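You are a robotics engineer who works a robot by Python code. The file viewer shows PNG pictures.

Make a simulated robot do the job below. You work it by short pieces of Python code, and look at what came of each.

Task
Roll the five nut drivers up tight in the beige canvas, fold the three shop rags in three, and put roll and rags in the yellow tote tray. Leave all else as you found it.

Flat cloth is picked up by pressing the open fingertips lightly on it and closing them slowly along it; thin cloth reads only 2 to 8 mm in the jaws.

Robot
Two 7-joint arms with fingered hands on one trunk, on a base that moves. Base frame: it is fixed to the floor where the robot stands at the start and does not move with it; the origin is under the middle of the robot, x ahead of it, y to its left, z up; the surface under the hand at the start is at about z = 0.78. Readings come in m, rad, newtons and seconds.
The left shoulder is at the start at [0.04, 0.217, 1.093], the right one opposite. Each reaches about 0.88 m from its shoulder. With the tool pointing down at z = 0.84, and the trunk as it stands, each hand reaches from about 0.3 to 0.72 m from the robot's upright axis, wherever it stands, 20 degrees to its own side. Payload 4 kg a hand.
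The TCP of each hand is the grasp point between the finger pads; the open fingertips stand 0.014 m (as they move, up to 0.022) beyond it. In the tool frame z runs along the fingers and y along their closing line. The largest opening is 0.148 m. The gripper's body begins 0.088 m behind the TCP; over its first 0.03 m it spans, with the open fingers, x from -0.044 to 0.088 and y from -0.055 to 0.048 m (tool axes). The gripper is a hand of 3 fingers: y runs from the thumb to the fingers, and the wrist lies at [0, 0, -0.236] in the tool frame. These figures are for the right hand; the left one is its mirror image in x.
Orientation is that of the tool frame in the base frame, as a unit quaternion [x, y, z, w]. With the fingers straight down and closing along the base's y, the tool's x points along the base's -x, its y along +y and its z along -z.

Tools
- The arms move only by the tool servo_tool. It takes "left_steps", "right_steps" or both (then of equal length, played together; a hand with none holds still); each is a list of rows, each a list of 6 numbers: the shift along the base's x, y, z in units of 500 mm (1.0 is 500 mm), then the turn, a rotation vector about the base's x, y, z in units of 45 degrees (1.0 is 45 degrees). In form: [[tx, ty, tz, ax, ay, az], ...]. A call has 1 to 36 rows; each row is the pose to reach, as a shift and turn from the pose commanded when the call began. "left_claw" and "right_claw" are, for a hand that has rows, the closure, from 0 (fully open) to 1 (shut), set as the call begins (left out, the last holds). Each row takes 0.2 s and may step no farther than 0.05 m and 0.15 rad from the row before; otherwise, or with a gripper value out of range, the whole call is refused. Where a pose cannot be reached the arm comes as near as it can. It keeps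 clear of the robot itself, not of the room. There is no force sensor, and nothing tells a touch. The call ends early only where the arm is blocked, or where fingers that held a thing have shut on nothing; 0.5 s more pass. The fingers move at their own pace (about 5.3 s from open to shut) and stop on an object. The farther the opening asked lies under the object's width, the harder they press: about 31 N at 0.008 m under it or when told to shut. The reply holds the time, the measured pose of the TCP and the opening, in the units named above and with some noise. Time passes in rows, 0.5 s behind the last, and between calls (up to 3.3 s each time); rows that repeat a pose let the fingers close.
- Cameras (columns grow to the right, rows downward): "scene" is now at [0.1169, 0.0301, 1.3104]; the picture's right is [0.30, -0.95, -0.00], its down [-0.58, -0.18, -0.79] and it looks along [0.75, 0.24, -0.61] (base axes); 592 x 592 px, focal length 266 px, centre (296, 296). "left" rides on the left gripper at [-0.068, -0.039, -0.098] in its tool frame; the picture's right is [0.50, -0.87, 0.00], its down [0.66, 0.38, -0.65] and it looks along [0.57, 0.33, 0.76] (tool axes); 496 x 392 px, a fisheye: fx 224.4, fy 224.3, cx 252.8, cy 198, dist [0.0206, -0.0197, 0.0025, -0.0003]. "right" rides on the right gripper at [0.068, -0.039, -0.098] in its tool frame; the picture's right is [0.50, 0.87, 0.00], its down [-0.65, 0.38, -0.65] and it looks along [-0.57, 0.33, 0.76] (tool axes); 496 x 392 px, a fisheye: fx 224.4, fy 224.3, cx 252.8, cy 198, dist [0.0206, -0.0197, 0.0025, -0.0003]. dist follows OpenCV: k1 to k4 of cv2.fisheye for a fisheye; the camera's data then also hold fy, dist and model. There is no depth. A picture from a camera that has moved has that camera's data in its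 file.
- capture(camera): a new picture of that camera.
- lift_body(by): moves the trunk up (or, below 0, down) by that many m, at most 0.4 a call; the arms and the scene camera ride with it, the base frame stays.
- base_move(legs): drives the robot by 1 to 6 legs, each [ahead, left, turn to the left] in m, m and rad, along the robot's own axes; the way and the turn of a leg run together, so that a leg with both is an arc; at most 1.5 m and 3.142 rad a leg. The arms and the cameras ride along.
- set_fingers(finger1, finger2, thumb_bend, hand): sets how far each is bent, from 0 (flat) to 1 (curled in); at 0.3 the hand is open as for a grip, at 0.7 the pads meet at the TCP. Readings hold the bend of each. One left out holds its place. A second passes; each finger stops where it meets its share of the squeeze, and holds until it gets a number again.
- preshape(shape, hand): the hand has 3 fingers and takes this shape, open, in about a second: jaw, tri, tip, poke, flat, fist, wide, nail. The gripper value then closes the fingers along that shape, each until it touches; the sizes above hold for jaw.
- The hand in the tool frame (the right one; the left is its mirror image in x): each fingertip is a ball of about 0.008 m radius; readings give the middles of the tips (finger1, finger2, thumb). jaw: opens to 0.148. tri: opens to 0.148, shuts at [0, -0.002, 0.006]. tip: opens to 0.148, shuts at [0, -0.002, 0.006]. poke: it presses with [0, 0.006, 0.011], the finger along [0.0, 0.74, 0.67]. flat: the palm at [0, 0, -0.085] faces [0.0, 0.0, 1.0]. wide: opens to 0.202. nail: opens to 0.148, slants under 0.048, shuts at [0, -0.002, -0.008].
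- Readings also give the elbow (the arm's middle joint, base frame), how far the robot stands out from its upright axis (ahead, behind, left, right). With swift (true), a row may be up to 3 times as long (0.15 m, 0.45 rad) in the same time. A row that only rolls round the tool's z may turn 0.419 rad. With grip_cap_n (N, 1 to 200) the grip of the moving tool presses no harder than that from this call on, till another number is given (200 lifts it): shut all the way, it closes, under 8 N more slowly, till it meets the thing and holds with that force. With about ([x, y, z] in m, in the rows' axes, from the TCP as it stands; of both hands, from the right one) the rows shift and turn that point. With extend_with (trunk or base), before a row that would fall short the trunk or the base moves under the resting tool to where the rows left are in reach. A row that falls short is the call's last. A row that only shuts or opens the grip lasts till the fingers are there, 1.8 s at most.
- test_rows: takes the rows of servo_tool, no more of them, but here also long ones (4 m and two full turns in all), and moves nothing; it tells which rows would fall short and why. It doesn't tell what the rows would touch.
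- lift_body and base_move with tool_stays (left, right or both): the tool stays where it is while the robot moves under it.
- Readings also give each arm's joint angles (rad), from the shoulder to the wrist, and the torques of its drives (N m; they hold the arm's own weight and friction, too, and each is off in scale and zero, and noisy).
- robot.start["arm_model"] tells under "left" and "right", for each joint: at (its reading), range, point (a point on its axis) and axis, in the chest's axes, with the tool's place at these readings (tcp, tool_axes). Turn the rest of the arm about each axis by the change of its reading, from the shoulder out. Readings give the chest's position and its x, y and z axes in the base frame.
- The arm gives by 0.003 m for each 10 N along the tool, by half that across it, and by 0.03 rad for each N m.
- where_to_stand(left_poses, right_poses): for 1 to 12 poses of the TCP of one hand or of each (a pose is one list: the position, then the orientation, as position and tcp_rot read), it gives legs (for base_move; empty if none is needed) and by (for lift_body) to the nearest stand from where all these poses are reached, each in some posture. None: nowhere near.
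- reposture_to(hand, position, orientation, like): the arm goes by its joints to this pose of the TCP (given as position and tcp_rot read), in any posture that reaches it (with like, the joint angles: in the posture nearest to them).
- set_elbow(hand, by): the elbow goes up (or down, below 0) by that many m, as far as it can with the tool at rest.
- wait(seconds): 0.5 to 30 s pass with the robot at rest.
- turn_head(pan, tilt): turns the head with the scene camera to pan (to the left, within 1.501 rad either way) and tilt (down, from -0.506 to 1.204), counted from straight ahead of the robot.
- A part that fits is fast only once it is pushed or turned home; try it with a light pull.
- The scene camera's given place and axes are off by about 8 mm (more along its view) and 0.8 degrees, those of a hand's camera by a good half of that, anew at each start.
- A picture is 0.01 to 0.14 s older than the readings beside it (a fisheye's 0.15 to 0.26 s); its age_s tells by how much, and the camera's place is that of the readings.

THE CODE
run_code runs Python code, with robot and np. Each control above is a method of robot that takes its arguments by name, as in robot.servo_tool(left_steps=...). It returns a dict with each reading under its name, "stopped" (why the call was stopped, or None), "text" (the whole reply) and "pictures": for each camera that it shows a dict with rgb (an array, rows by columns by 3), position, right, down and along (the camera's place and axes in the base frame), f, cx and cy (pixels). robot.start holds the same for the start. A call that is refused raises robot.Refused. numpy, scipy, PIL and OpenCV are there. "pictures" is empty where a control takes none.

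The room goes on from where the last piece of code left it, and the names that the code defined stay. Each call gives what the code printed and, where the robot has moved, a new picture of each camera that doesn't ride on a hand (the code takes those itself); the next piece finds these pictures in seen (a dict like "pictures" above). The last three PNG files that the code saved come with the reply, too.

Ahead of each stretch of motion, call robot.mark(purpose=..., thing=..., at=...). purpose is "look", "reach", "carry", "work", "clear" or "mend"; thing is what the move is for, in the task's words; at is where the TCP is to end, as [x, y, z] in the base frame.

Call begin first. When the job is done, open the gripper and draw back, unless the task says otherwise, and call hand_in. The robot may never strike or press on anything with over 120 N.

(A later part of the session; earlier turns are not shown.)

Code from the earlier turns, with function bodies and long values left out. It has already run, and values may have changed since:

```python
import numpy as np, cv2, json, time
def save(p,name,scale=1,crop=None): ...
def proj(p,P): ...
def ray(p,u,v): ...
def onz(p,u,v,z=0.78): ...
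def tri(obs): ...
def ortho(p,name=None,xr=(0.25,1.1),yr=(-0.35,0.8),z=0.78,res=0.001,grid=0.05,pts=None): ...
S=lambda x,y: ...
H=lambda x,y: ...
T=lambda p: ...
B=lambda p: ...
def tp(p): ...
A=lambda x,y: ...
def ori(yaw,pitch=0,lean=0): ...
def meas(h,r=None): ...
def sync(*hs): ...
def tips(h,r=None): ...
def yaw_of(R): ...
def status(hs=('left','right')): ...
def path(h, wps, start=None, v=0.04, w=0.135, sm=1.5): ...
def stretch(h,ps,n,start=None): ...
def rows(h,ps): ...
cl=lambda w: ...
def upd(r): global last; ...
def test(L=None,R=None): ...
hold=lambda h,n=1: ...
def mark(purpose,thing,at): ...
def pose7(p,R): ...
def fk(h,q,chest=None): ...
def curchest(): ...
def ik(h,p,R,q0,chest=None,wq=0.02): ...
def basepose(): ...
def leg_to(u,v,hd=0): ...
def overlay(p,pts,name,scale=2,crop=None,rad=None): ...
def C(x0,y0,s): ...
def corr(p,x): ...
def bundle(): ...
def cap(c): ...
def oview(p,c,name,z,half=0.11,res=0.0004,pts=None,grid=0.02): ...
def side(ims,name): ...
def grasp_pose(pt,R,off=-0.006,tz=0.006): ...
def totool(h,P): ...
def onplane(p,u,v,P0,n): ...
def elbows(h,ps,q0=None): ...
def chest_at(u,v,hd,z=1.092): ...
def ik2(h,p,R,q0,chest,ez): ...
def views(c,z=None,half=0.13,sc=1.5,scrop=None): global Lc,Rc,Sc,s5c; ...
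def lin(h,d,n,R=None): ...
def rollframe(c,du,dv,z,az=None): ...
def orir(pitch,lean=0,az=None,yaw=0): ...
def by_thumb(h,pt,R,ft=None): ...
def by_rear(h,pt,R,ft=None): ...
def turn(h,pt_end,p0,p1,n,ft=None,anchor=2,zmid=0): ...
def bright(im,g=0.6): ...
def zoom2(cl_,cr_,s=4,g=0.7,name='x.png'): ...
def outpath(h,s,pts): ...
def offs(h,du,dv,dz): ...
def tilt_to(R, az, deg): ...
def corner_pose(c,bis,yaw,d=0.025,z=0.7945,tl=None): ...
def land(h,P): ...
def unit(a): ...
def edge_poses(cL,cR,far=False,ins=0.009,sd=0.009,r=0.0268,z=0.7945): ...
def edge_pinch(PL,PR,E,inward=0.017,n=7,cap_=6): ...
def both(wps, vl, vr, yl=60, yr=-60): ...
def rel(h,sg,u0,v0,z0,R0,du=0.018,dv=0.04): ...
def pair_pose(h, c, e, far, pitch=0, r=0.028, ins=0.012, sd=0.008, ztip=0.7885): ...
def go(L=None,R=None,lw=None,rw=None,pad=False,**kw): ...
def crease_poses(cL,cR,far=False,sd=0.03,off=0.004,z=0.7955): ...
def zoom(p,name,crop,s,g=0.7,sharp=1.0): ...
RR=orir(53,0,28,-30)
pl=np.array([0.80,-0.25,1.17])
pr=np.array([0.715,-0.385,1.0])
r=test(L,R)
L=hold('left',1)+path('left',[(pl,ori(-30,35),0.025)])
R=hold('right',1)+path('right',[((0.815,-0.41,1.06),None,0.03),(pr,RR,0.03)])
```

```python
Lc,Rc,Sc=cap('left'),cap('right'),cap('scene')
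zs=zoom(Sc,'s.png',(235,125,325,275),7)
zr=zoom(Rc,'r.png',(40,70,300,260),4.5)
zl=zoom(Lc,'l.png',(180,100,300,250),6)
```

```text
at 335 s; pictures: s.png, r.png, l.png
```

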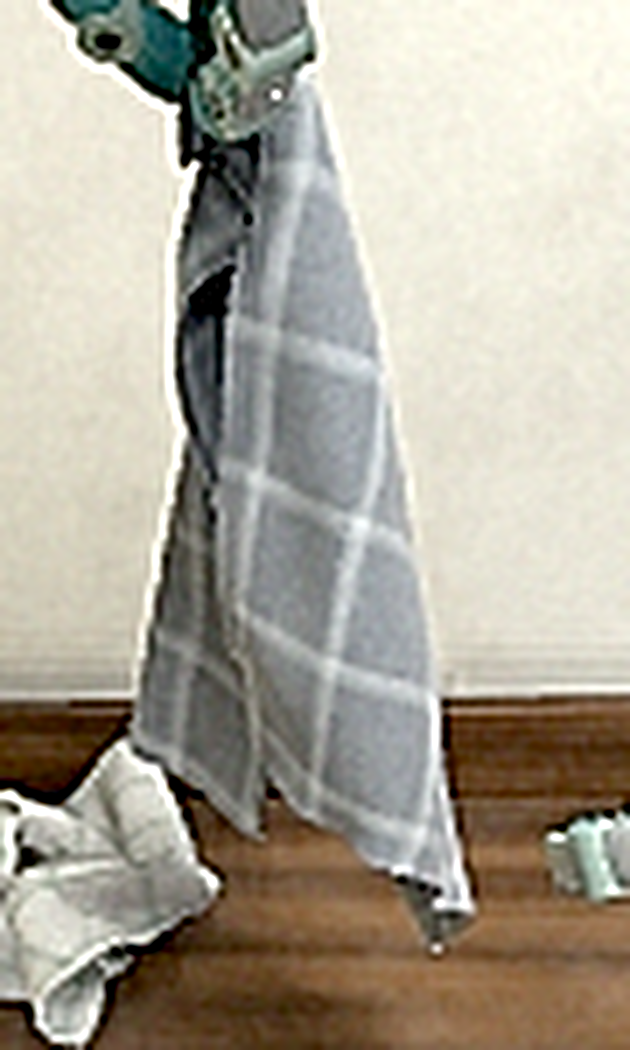

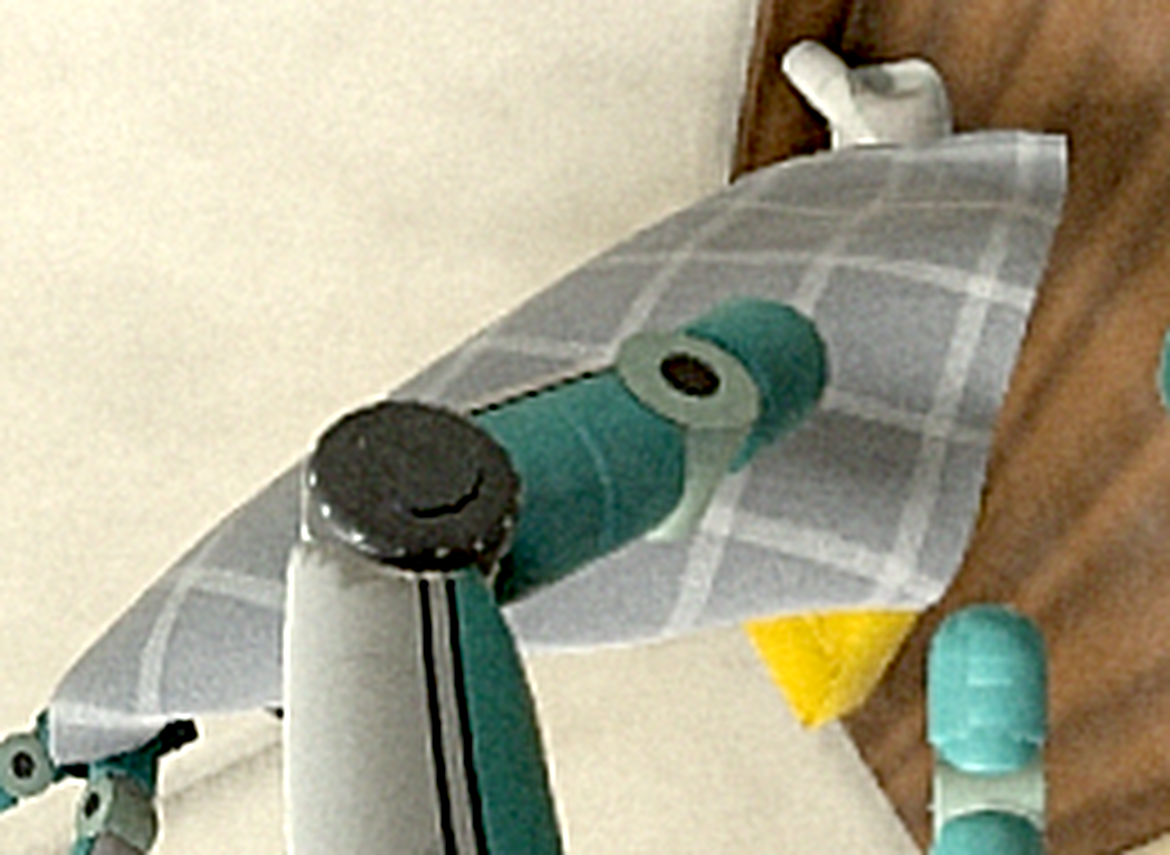

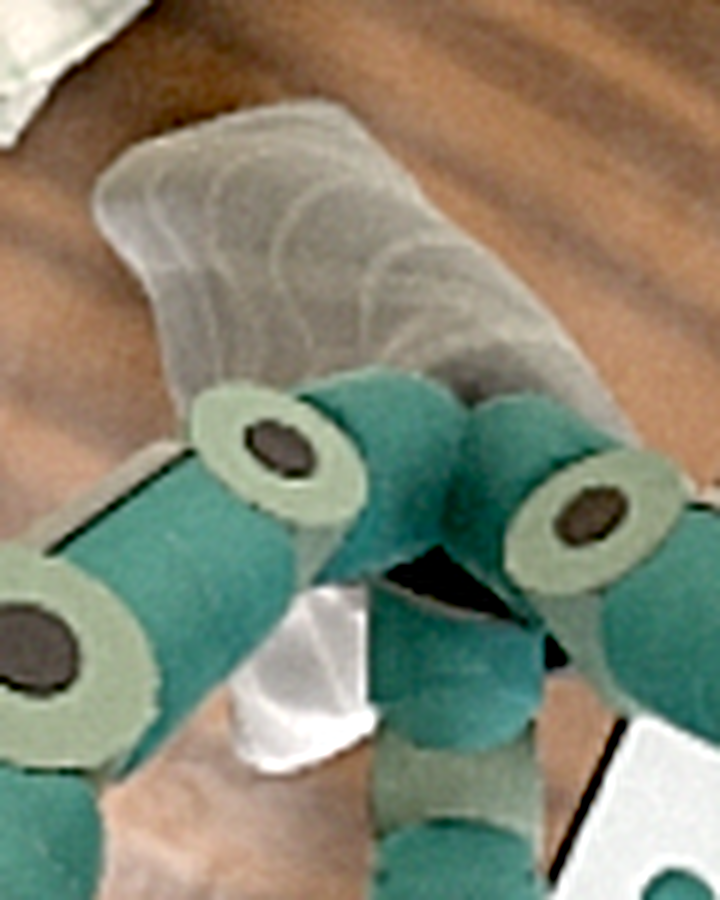

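```python
for nm,a,b in [('v1s6',(316,790),(900,575)),('v2s6',(422,830),(937,422)),('v1s5',(330,662),(717,520)),('v2s5',(435,700),(800,385)),('v1s2',(330,175),(180,580))]:
    X,e=tri([(Sc,*zs(*a)),(Rc,*zr(*b))]);print(nm,X.round(4),e,'L',((proj(Lc,X)-[180,100])*6).round())
X,e=tri([(Sc,*zs(435,950)),(Lc,*zl(320,100))]);print('G3',X.round(3),e)
X,e=tri([(Sc,*zs(132,745)),(Lc,*zl(95,200))]);print('farleft',X.round(3),e)
for z in (0.93,0.95,0.97,0.99):
    print(z,[onz(Lc,*zl(*p),z).round(3)[:2] for p in [(235,690),(245,755),(290,770),(370,725),(290,595),(190,410),(150,280)]], onz(Sc,*zs(260,835),z).round(3),onz(Sc,*zs(265,760),z).round(3))
```

```text
v1s6 [ 0.7498 -0.2728  0.9744] [array([1.1, 4.2]), array([-8.2, -0.1])] L [210. 661.]
v2s6 [ 0.7674 -0.3033  0.9548] [array([0.4, 1.4]), array([-2.9, -0.1])] L [336. 626.]
v1s5 [ 0.779  -0.2755  1.0047] [array([0.2, 2.5]), array([-4.7, -0.2])] L [292. 574.]
v2s5 [ 0.7877 -0.3078  0.9846] [array([0.4, 3.1]), array([-6.7, -0.2])] L [414. 579.]
v1s2 [ 0.8202 -0.2777  1.1281] [array([-0.7,  1.9]), array([-3. , -0.2])] L [609. 440.]
G3 [ 0.938 -0.284  0.773] [array([-7.7,  1.2]), array([9.7, 3.7])]
farleft [ 0.842 -0.202  0.944] [array([ 0.1, -0. ]), array([-0.2, -0. ])]
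0.93 [array([ 0.738, -0.291]), array([ 0.722, -0.301]), array([ 0.723, -0.314]), array([ 0.743, -0.33 ]), array([ 0.768, -0.294]), array([ 0.803, -0.248]), array([ 0.83 , -0.224])] [ 0.806 -0.248  0.93 ] [ 0.853 -0.247  0.93 ]
0.95 [array([ 0.742, -0.286]), array([ 0.726, -0.295]), array([ 0.727, -0.308]), array([ 0.746, -0.324]), array([ 0.77 , -0.289]), array([ 0.803, -0.246]), array([ 0.828, -0.224])] [ 0.777 -0.25   0.95 ] [ 0.821 -0.25   0.95 ]
0.97 [array([ 0.745, -0.281]), array([ 0.731, -0.29 ]), array([ 0.731, -0.303]), array([ 0.749, -0.317]), array([ 0.772, -0.285]), array([ 0.803, -0.244]), array([ 0.827, -0.223])] [ 0.748 -0.253  0.97 ] [ 0.79  -0.253  0.97 ]
0.99 [array([ 0.749, -0.277]), array([ 0.735, -0.285]), array([ 0.736, -0.297]), array([ 0.753, -0.31 ]), array([ 0.774, -0.28 ]), array([ 0.803, -0.242]), array([ 0.825, -0.222])] [ 0.719 -0.256  0.99 ] [ 0.758 -0.256  0.99 ]
at 335 s; pictures: none, as the robot has not moved
```

```python
S={'a6':(255,738),'b6':(316,792),'c6':(422,830),'a5':(243,615),'b5':(330,662),'c5':(435,700),'a4':(255,478),'b4':(358,522),'a3':(268,335),'b3':(380,375),'a2':(295,175),'tip':(435,950),'t2':(470,915)}
Rr={'p6':(900,575),'q6':(937,422),'r6':(975,285),'s6':(1005,205),'p5':(717,520),'r5':(820,265),'s5':(880,205),'r4':(675,262),'r3':(470,345),'top':(180,580),'c':(1065,137),'cc':(930,605)}
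for k,a in S.items():
    out=[]
    for m,b in Rr.items():
        X,e=tri([(Sc,*zs(*a)),(Rc,*zr(*b))]);out.append((round(float(np.linalg.norm(e[0])),1),m,X.round(3).tolist()))
    print(k,sorted(out)[:3])
print(proj(Sc,tips('right')[1]),proj(Sc,tips('left')[1]))
```

```text
a6 [(2.6, 'p5', [0.785, -0.251, 0.988]), (2.7, 'r5', [0.864, -0.243, 0.924]), (6.4, 's5', [0.884, -0.244, 0.901])]
b6 [(1.7, 'r5', [0.844, -0.265, 0.927]), (1.7, 's5', [0.864, -0.264, 0.904]), (4.2, 'p6', [0.75, -0.273, 0.974])]
c6 [(0.2, 'p6', [0.737, -0.302, 0.98]), (1.5, 'cc', [0.73, -0.303, 0.981]), (1.5, 'q6', [0.767, -0.303, 0.955])]
a5 [(1.9, 'r4', [0.885, -0.24, 0.964]), (6.2, 'p5', [0.794, -0.249, 1.004]), (11.2, 'r3', [0.853, -0.251, 1.013])]
b5 [(1.4, 'r4', [0.856, -0.272, 0.971]), (2.5, 'p5', [0.779, -0.276, 1.005]), (7.4, 'r5', [0.845, -0.275, 0.954])]
c5 [(0.6, 'p5', [0.762, -0.307, 1.009]), (3.7, 'r5', [0.817, -0.309, 0.965]), (4.0, 'r4', [0.824, -0.308, 0.981])]
a4 [(1.5, 'r3', [0.868, -0.25, 1.03]), (12.0, 'r4', [0.886, -0.248, 0.989]), (16.2, 'p5', [0.796, -0.258, 1.025])]
b4 [(3.1, 'r3', [0.839, -0.285, 1.032]), (8.7, 'r4', [0.856, -0.283, 0.996]), (12.6, 'p5', [0.781, -0.287, 1.026])]
a3 [(8.8, 'r3', [0.877, -0.252, 1.049]), (10.1, 'top', [0.812, -0.269, 1.11]), (23.0, 'r4', [0.878, -0.26, 1.016])]
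b3 [(7.6, 'r3', [0.847, -0.288, 1.052]), (9.0, 'top', [0.795, -0.299, 1.104]), (19.8, 'r4', [0.85, -0.295, 1.023])]
a2 [(0.9, 'top', [0.825, -0.269, 1.129]), (21.1, 'r3', [0.875, -0.262, 1.072]), (36.0, 'r4', [0.86, -0.279, 1.048])]
tip [(0.5, 'c', [0.838, -0.307, 0.858]), (3.9, 's6', [0.816, -0.305, 0.885]), (5.4, 'r6', [0.792, -0.304, 0.907])]
t2 [(0.9, 'c', [0.827, -0.321, 0.878]), (2.3, 's6', [0.808, -0.318, 0.901]), (3.7, 'r6', [0.786, -0.317, 0.921])]
[320.3306 245.3153] [267.1485 136.8464]
at 335 s; pictures: none, as the robot has not moved
```

```python
print([j['range'] for j in robot.start['arm_model']['left']['joints']] if 'joints' in robot.start['arm_model']['left'] else robot.start['arm_model']['left'].keys())
for p,R_ in [((0.74,-0.16,1.16),ori(-30,10,50)),((0.74,-0.12,1.16),ori(-30,10,55)),((0.74,-0.12,1.16),ori(-30,15,60)),((0.74,-0.20,1.16),ori(-30,10,45))]:
    L=path('left',[(p,R_,0.03)])
    print(p,elbows('left',L)[-1].round(2),test(L,None)['text'][:200].split('\n')[0])
```

```text
dict_keys(['at', 'range', 'point', 'axis', 'slides', 'tcp', 'tool_axes'])
every row is in reach
left fingertips at the last pose, as now bent (base frame): [[0.739, 0.164, 1.161], [0.735, 0.154, 1.15], [0.746, 0.16, 1.154]]
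(0.74, -0.16, 1.16) [ 0.48 -0.19  1.3   0.    0.    2.29 -0.25 -2.57  0.82 -1.97  2.36 -0.81] every row is in reach
every row is in reach
left fingertips at the last pose, as now bent (base frame): [[0.722, 0.201, 1.162], [0.718, 0.191, 1.15], [0.729, 0.197, 1.155]]
(0.74, -0.12, 1.16) [ 0.48 -0.17  1.31  0.    0.    2.31 -0.18 -2.57  0.95 -2.04  2.33 -0.75] every row is in reach
every row is in reach
left fingertips at the last pose, as now bent (base frame): [[0.722, 0.2, 1.163], [0.719, 0.192, 1.15], [0.729, 0.197, 1.156]]
(0.74, -0.12, 1.16) [ 0.48 -0.17  1.31  0.    0.    2.31 -0.19 -2.57  1.01 -2.12  2.33 -0.64] every row is in reach
every row is in reach
left fingertips at the last pose, as now bent (base frame): [[0.755, 0.128, 1.16], [0.752, 0.117, 1.15], [0.762, 0.122, 1.154]]
(0.74, -0.2, 1.16) [ 0.48 -0.22  1.29  0.    0.    2.25 -0.32 -2.57  0.64 -1.94  2.42 -0.92] every row is in reach
at 335 s; pictures: scene
```

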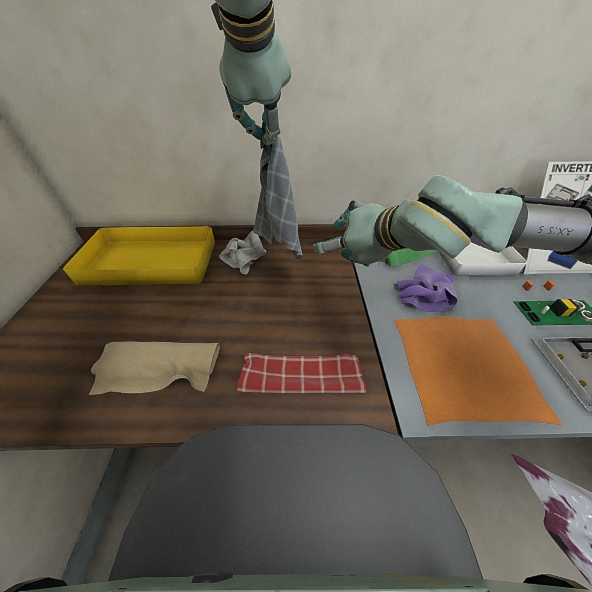

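```python
pl=np.array([0.75,-0.17,1.16]);mark('work','grey rag, spread it',pl)
go(path('left',[(pl,ori(-30,6,50),0.025)],w=0.11),None)
status(['left'])
Lc,Rc,Sc=cap('left'),cap('right'),cap('scene')
uv=proj(Sc,pl);x0=int(uv[0]-55);y0=int(uv[1]-15)
zs=zoom(Sc,'s.png',(x0,y0,x0+110,y0+170),6)
side([cv2.resize(Lc['rgb'],None,fx=1.5,fy=1.5,interpolation=cv2.INTER_CUBIC),cv2.resize(Rc['rgb'],None,fx=1.5,fy=1.5,interpolation=cv2.INTER_CUBIC)],'h.png')
```

```text
left p [ 0.7508 -0.1698  1.1601] err [0.8 0.2 0.1] rerr [ 0.1  0.3 -0.2] yaw -20 z [ 0.07  0.77 -0.64] w 0.0 elb [ 0.491 -0.207  1.275]
    q [2.196, -0.297, -2.55, 0.588, -2.189, 2.574, -1.136] tq [16.77, 6.46, 2.1, -5.94, -1.02, -0.49, 0.1] bend [0.69, 0.69, 0.7]
    tips [[0.753, -0.1583, 1.1593], [0.7445, -0.1664, 1.1518], [0.757, -0.1663, 1.1533]]
t 338.4 stopped None chest [ 0.162 -0.3    1.092]
at 338 s; pictures: scene, s.png, h.png
```

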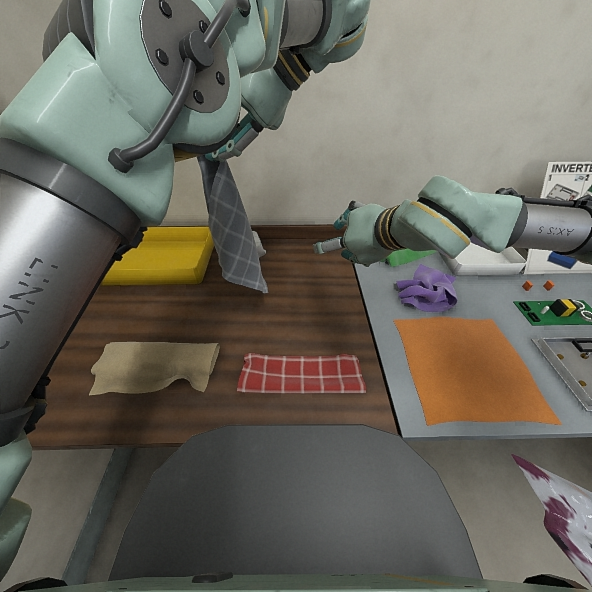

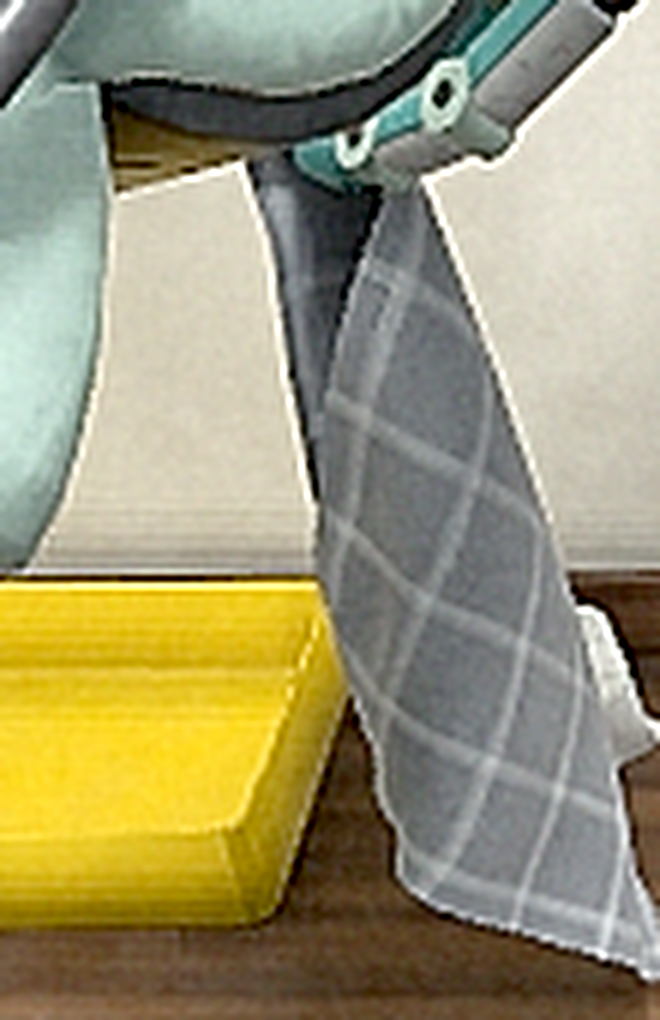

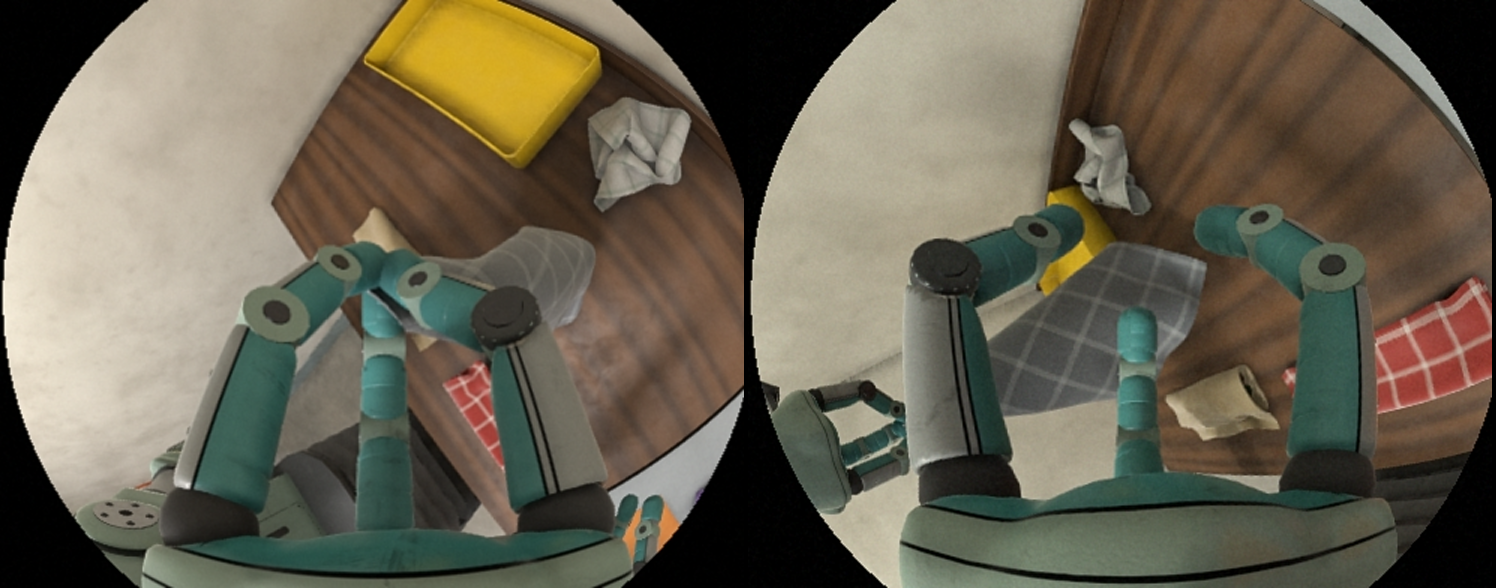

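```python
pl=np.array([0.79,-0.23,1.155]);mark('work','grey rag, turn its open side to the right hand',pl)
L=path('left',[(pl,ori(88,18,8),0.025)],w=0.12)
print(len(L),elbows('left',L)[::4].round(2));print(test(L,None)['text'][:60])
```

```text
21 [[ 0.5  -0.22  1.26  0.    0.    2.15 -0.31 -2.57  0.47 -2.25  2.63 -1.21]
 [ 0.51 -0.22  1.23  0.01  0.05  2.06 -0.34 -2.54  0.19 -2.42  2.86 -1.13]
 [ 0.51 -0.21  1.24  0.01  0.07  2.07 -0.27 -2.16  0.19 -2.58  2.84 -0.61]
 [ 0.51 -0.2   1.25  0.01  0.05  2.07 -0.22 -1.83  0.19 -2.63  2.69 -0.02]
 [ 0.5  -0.21  1.25  0.    0.    2.06 -0.27 -1.64  0.03 -2.59  2.49  0.5 ]
 [ 0.5  -0.21  1.26  0.01  0.06  2.06 -0.27 -1.55  0.03 -2.54  2.34  0.96]]
left hand would fall short: row 3, 4, 5, 6, 7, 8, 9, 10, 11, 12, 13, 14, 15, 16, 17, 18, 19, 20, 21 (row 3: joint 3, 6 at its end (1 is at the shoulder); short by 0.003 m and 0.052 rad; another posture of the arm reaches the last pose; with extend_with the robot looks for a place from which the rows are in reach)
left fingertips at the last pose, as now bent (base frame): [[0.812, 0.108, 1.144], [0.825, 0.111, 1.149], [0.815, 0.117, 1.15]]
left hand would fall short: row 3, 4, 5, 6, 7, 8, 9, 10, 11,
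at 342 s; pictures: scene
```

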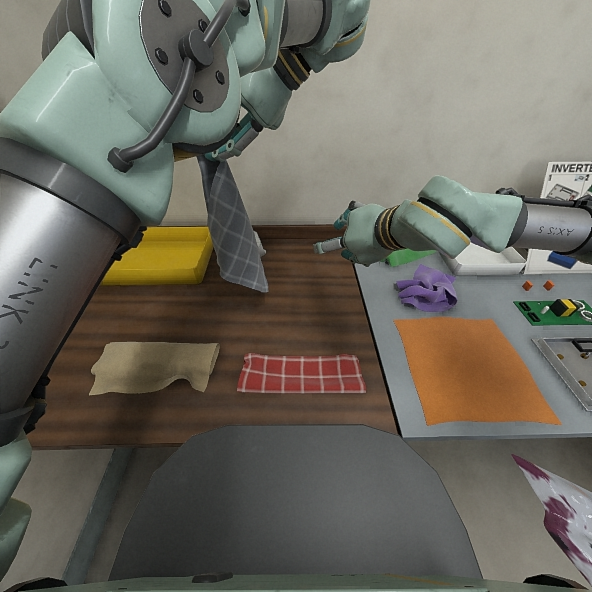

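```python
pl=np.array([0.785,-0.225,1.15])
L=path('left',[((0.755,-0.18,1.155),ori(-15,24,25),0.025),(pl,ori(85,24,0),0.025)],w=0.125)
print(len(L),elbows('left',L)[::4].round(2));r=test(L,None)
```

```text
22 [[ 0.49 -0.2   1.27  0.    0.    2.19 -0.28 -2.51  0.58 -2.19  2.55 -1.08]
 [ 0.49 -0.1   1.31  0.    0.    2.25  0.04 -2.01  1.03 -2.24  2.3  -0.31]
 [ 0.5  -0.07  1.3   0.    0.    2.19  0.13 -1.82  1.08 -2.29  2.26  0.14]
 [ 0.51 -0.07  1.28  0.    0.    2.13  0.13 -1.69  0.99 -2.32  2.28  0.54]
 [ 0.52 -0.05  1.26  0.    0.    2.05  0.18 -1.51  1.01 -2.38  2.26  1.02]
 [ 0.53 -0.03  1.24  0.    0.    1.96  0.22 -1.33  1.11 -2.49  2.23  1.53]]
every row is in reach
left fingertips at the last pose, as now bent (base frame): [[0.807, 0.11, 1.139], [0.819, 0.112, 1.146], [0.81, 0.12, 1.144]]
at 343 s; pictures: scene
```

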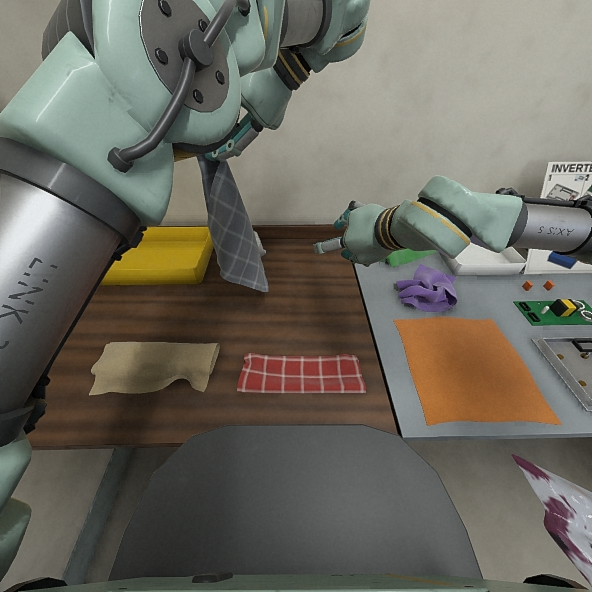

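```python
go(L,None)
status(['left'])
def look2(c,sz=(110,170),up=15,rs=1.5):
    global Lc,Rc,Sc,zs
    Lc,Rc,Sc=cap('left'),cap('right'),cap('scene')
    uv=proj(Sc,c);x0=int(uv[0]-sz[0]/2);y0=int(uv[1]-up)
    zs=zoom(Sc,'s.png',(x0,y0,x0+sz[0],y0+sz[1]),6)
    side([cv2.resize(Lc['rgb'],None,fx=rs,fy=rs,interpolation=cv2.INTER_CUBIC),cv2.resize(Rc['rgb'],None,fx=rs,fy=rs,interpolation=cv2.INTER_CUBIC)],'h.png')
look2(pl)
```

```text
left p [ 0.7854 -0.2244  1.1503] err [0.4 0.6 0.3] rerr [ 0.3  0.1 -0.2] yaw 85 z [ 0.41  0.   -0.91] w 0.0 elb [ 0.529 -0.029  1.243]
    q [1.981, 0.23, -1.347, 1.138, -2.463, 2.211, 1.595] tq [17.08, 0.93, 5.66, -1.78, -0.65, -0.4, -0.13] bend [0.7, 0.69, 0.7]
    tips [[0.7845, -0.2295, 1.1416], [0.7976, -0.2256, 1.1472], [0.7885, -0.2199, 1.1447]]
t 349.0 stopped None chest [ 0.162 -0.299  1.092]
at 349 s; pictures: scene, s.png, h.png
```

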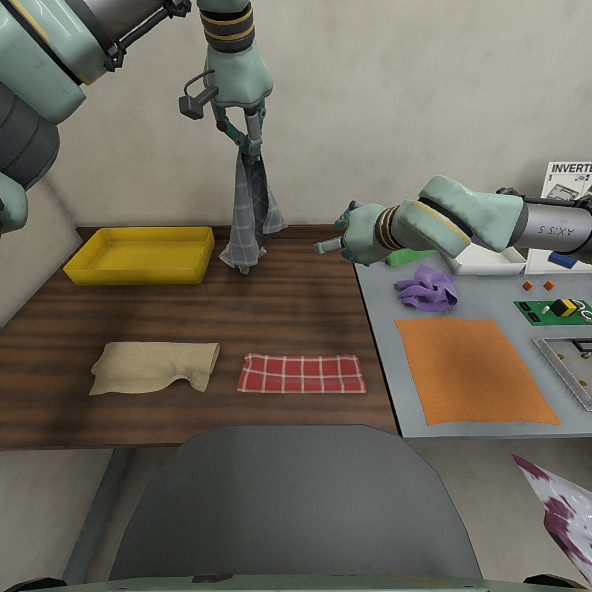

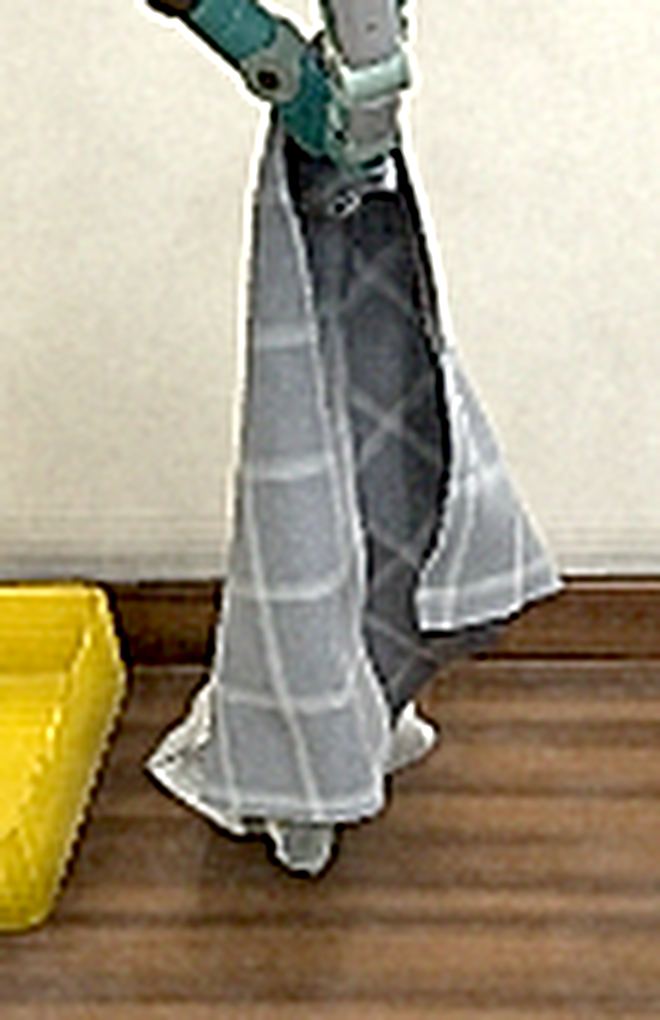

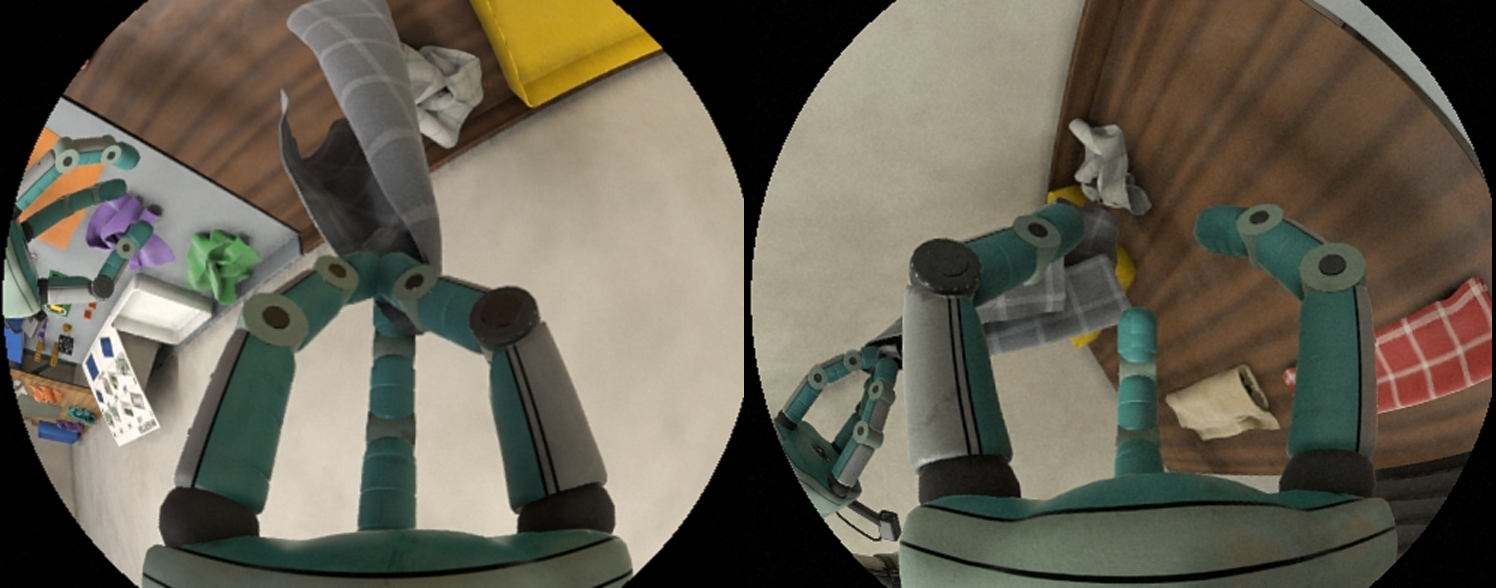

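```python
Lc,Rc,Sc=cap('left'),cap('right'),cap('scene')
zs=zoom(Sc,'s.png',(215,140,305,280),7)
zr=zoom(Rc,'r.png',(130,120,270,250),7)
zl=zoom(Lc,'l.png',(160,0,310,190),5.5)
```

```text
at 352 s; pictures: s.png, r.png, l.png
```

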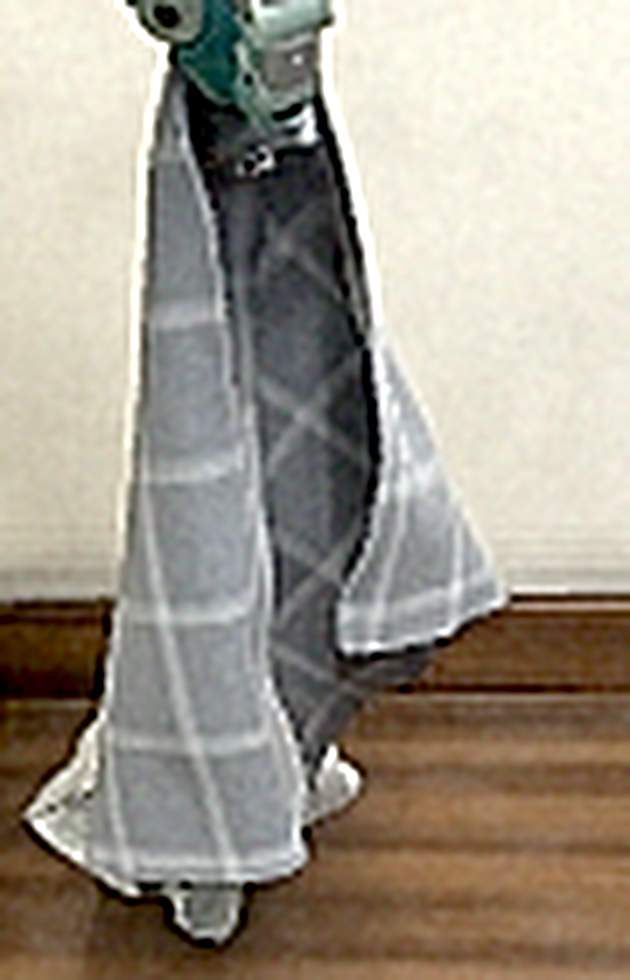

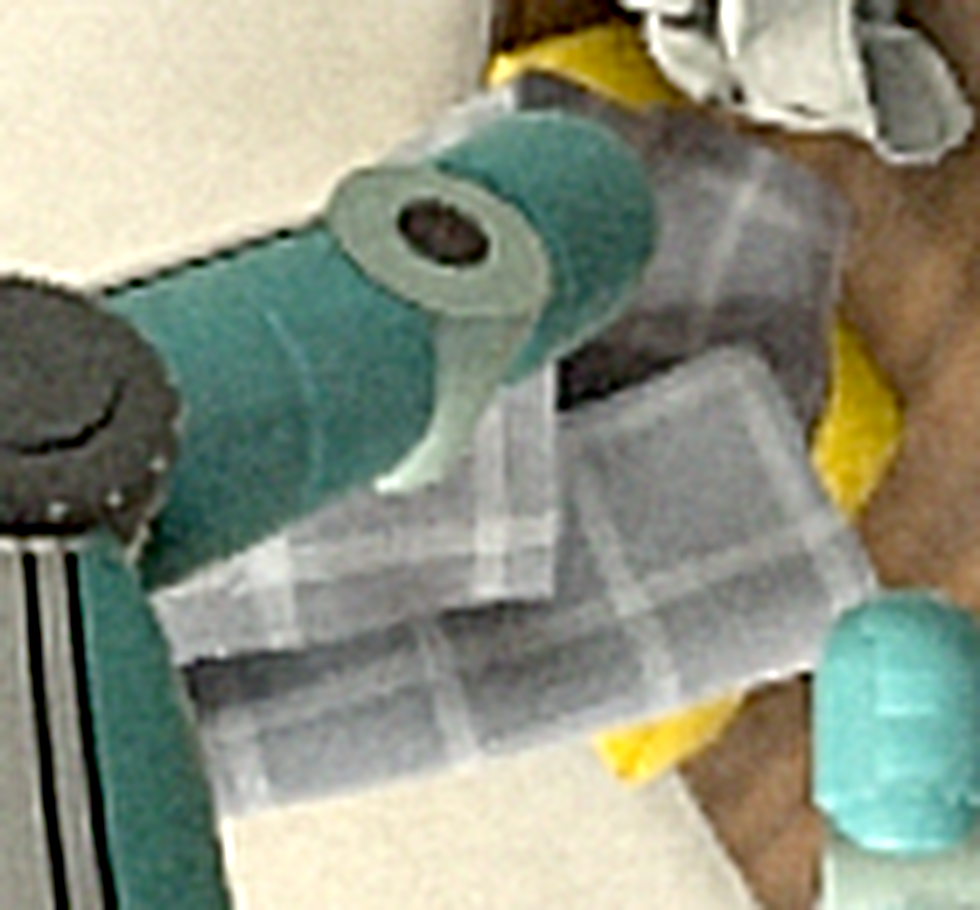

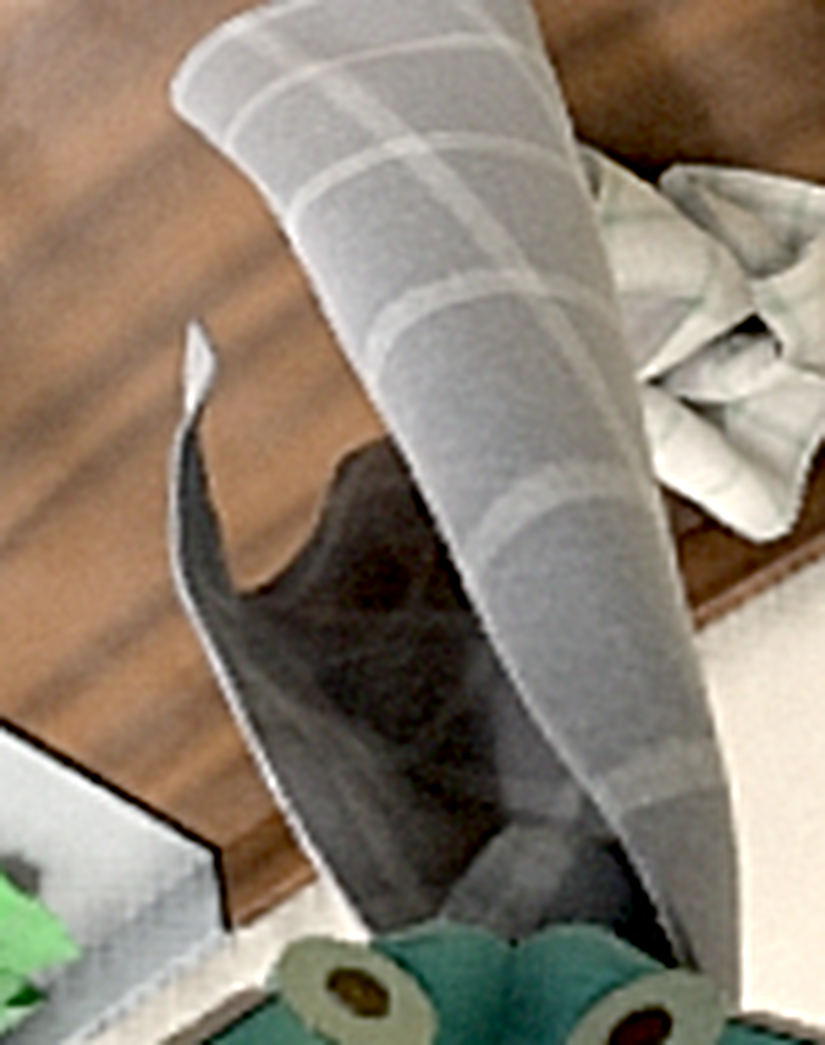

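```python
G2,e=tri([(Sc,*zs(340,655)),(Rc,*zr(553,597)),(Lc,*zl(195,320))]);print('G2',G2.round(4),e)
G2b,e=tri([(Rc,*zr(553,597)),(Lc,*zl(195,320))]);print('G2 RL',G2b.round(4),e)
for nm,a,b in [('v0s6',(385,612),(490,535)),('v0s5',(405,478),(275,565)),('edge s5',(378,478),(285,645)),('fold',(510,598),(512,90))]:
    X,e=tri([(Sc,*zs(*a)),(Rc,*zr(*b))]);print(nm,X.round(4),e)
X,e=tri([(Sc,*zs(510,598)),(Lc,*zl(238,595))]);print('fold SL',X.round(4),e)
X,e=tri([(Sc,*zs(305,855)),(Rc,*zr(740,345))]);print('G4',X.round(4),e)
X,e=tri([(Sc,*zs(222,865)),(Lc,*zl(240,30))]);print('G4 v1',X.round(4),e)
X,e=tri([(Sc,*zs(193,748)),(Lc,*zl(320,68))]);print('G4 v1s5',X.round(4),e)
for z in (0.93,0.96,0.99): print(z,onz(Lc,*zl(175,100),z).round(3),onz(Lc,*zl(290,220),z).round(3))
```

```text
G2 [ 0.7636 -0.2371  0.9896] [array([ 0.7, -1. ]), array([1. , 0.1]), array([ 0.8, -1.5])]
G2 RL [ 0.7638 -0.2384  0.991 ] [array([0., 0.]), array([0., 0.])]
v0s6 [ 0.7743 -0.249   0.9971] [array([-0.1, -0.7]), array([1.3, 0.1])]
v0s5 [ 0.7823 -0.2572  1.0344] [array([-0. ,  0.1]), array([-0.1, -0. ])]
edge s5 [ 0.7724 -0.2503  1.0386] [array([-0. ,  0.6]), array([-0.9, -0.1])]
fold [ 0.8327 -0.2854  0.967 ] [array([-0. , -0.7]), array([1.4, 0.1])]
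fold SL [ 0.8331 -0.286   0.9654] [array([ 0.3, -0.2]), array([ 0.2, -0.6])]
G4 [ 0.7982 -0.2102  0.9042] [array([-1.2, -6.7]), array([10.7,  1.3])]
G4 v1 [ 0.7358 -0.1984  0.9303] [array([ 1.3, -0.4]), array([ 1.4, -2.1])]
G4 v1s5 [ 0.7457 -0.1915  0.9668] [array([ 0.5, -0.1]), array([ 0.6, -0.9])]
0.93 [ 0.74  -0.221  0.93 ] [ 0.78  -0.222  0.93 ]
0.96 [ 0.735 -0.217  0.96 ] [ 0.77  -0.218  0.96 ]
0.99 [ 0.729 -0.213  0.99 ] [ 0.76  -0.213  0.99 ]
at 352 s; pictures: none, as the robot has not moved
```

```python
RG=orir(68,0,6,-90);Pc=np.array([0.792,-0.250,1.006]);PG=Pc-RG.apply([0,0,0.006])
pre=PG-0.065*unit(np.array([1,0.03,-0.2]))
R=path('right',[(pre+[-0.005,-0.04,0.0],orir(64,0,12,-75),0.035),(pre,RG,0.03)])
R2=path('right',[(PG,RG,0.015)],start=R[-1])
print(len(R),elbows('right',R+R2)[::3].round(2));r=test(None,R+R2)
for y in (30,0): print(elbows('right',R+R2+path('right',[((0.82,-0.43,1.08),ori(y,22))],start=R2[-1]))[-1].round(2))
```

```text
12 [[ 0.48 -0.74  1.12  0.    0.    1.67  0.73 -1.53  2.19 -2.65  1.34  1.33]
 [ 0.51 -0.7   1.16  0.    0.    1.8   0.6  -1.71  2.22 -2.86  1.41  1.92]
 [ 0.48 -0.58  1.31  0.    0.02  2.27  0.22 -2.28  2.18 -2.86  1.21  3.  ]
 [ 0.52 -0.55  1.26  0.    0.06  2.09  0.15 -2.01  2.07 -2.86  1.59  3.  ]
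 [ 0.53 -0.52  1.25  0.01  0.1   2.03  0.09 -1.93  1.97 -2.86  1.7   3.  ]
 [ 0.54 -0.53  1.23  0.01  0.09  1.98  0.09 -1.97  1.84 -2.86  1.57  3.  ]]
right hand would fall short: row 5, 6, 7, 8, 9, 10, 11, 12, 13, 14, 15, 16, 17, 18 (row 5: joint 5 at its end (1 is at the shoulder); short by 0.003 m and 0.035 rad; another posture of the arm reaches the last pose; with extend_with the robot looks for a place from which the rows are in reach)
right fingertips at the last pose, as now bent (base frame): [[0.808, 0.102, 0.981], [0.827, 0.113, 1.033], [0.842, 0.064, 1.007]]
[ 0.49 -0.58  1.3   0.    0.    2.22  0.22 -2.22  1.11 -1.44  1.41 -0.24]
[ 0.5  -0.58  1.29  0.    0.    2.19  0.25 -2.13  1.11 -1.55  1.48  0.29]
at 352 s; pictures: scene
```

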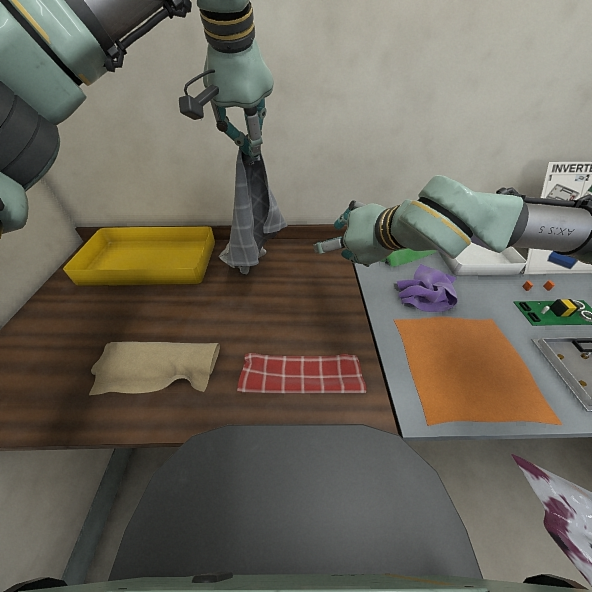

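```python
for az in (6,15,25):
  for pi_ in (45,52,60):
    for y in (-90,-75):
      RG=orir(pi_,0,az,y);PG=Pc-RG.apply([0,0,0.006]);pre=PG-0.06*unit(np.array([1,0.03,-0.2]))
      R=path('right',[(pre,RG,0.035),(PG,RG,0.02)])
      E=elbows('right',R);print(az,pi_,y,E[:,3:5].max(0).round(3),E[-1,[0,1,2,9,10,11]].round(2))
```

```text
6 45 -90 [0. 0.] [ 0.56 -0.54  1.13 -2.85  1.87  2.26]
6 45 -75 [0. 0.] [ 0.56 -0.54  1.13 -2.82  1.85  2.03]
6 52 -90 [0. 0.] [ 0.56 -0.55  1.15 -2.85  1.74  2.51]
6 52 -75 [0. 0.] [ 0.56 -0.55  1.15 -2.85  1.74  2.24]
6 60 -90 [0. 0.] [ 0.55 -0.54  1.2  -2.84  1.55  2.88]
6 60 -75 [0. 0.] [ 0.55 -0.54  1.2  -2.85  1.56  2.61]
15 45 -90 [0. 0.] [ 0.56 -0.56  1.11 -2.8   1.78  2.14]
15 45 -75 [0. 0.] [ 0.56 -0.56  1.12 -2.73  1.72  1.93]
15 52 -90 [0. 0.] [ 0.56 -0.57  1.12 -2.84  1.65  2.35]
15 52 -75 [0. 0.] [ 0.56 -0.57  1.12 -2.84  1.65  2.09]
15 60 -90 [0. 0.] [ 0.55 -0.57  1.19 -2.83  1.39  2.81]
15 60 -75 [0. 0.] [ 0.55 -0.57  1.19 -2.83  1.39  2.55]
25 45 -90 [0. 0.] [ 0.56 -0.58  1.1  -2.66  1.62  2.01]
25 45 -75 [0. 0.] [ 0.56 -0.58  1.12 -2.61  1.57  1.8 ]
25 52 -90 [0. 0.] [ 0.55 -0.59  1.08 -2.81  1.58  2.09]
25 52 -75 [0. 0.] [ 0.55 -0.6   1.09 -2.76  1.53  1.89]
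25 60 -90 [0. 0.] [ 0.55 -0.61  1.14 -2.81  1.28  2.56]
25 60 -75 [0. 0.] [ 0.55 -0.61  1.14 -2.81  1.28  2.29]
at 352 s; pictures: none, as the robot has not moved
```

```python
RG=orir(52,0,16,-58);Pc=np.array([0.786,-0.257,1.007]);PG=Pc-RG.apply([0,0,0.006])
pre=PG-0.055*unit(np.array([1,0.05,-0.25]))
mark('reach','grey rag corner',PG)
R=path('right',[(pre+[-0.008,-0.035,0.0],None,0.035),(pre,RG,0.02)])
R=path('right',[(pre+[-0.008,-0.035,0.0],orir(52,0,19,-50),0.035),(pre,RG,0.02)])
go(None,R)
status(['right'])
Lc,Rc,Sc=cap('left'),cap('right'),cap('scene')
zr=zoom(Rc,'r.png',(130,90,370,270),4.5)
zl=zoom(Lc,'l.png',(90,0,310,190),4.5)
print((proj(Rc,G2b)-[130,90])*4.5,(proj(Lc,G2b)-[90,0])*4.5)
```

```text
right p [ 0.729  -0.2601  1.0245] err [0.9 0.9 0.5] rerr [-0.3  0.1 -0.1] yaw -53 z [ 0.76  0.21 -0.62] w 0.0496 elb [ 0.545 -0.589  1.177]
    q [1.806, 0.281, -1.585, 1.97, -2.768, 1.698, 1.99] tq [16.74, 1.29, 6.9, -0.78, -0.67, -0.59, -0.21] bend [0.57, 0.56, 0.56]
    tips [[0.7143, -0.265, 0.9951], [0.7351, -0.227, 1.0328], [0.7517, -0.2826, 1.0351]]
t 355.0 stopped None chest [ 0.163 -0.298  1.093]
[625.0651 276.0424] [470.4998 262.849 ]
at 355 s; pictures: scene, r.png, l.png
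```

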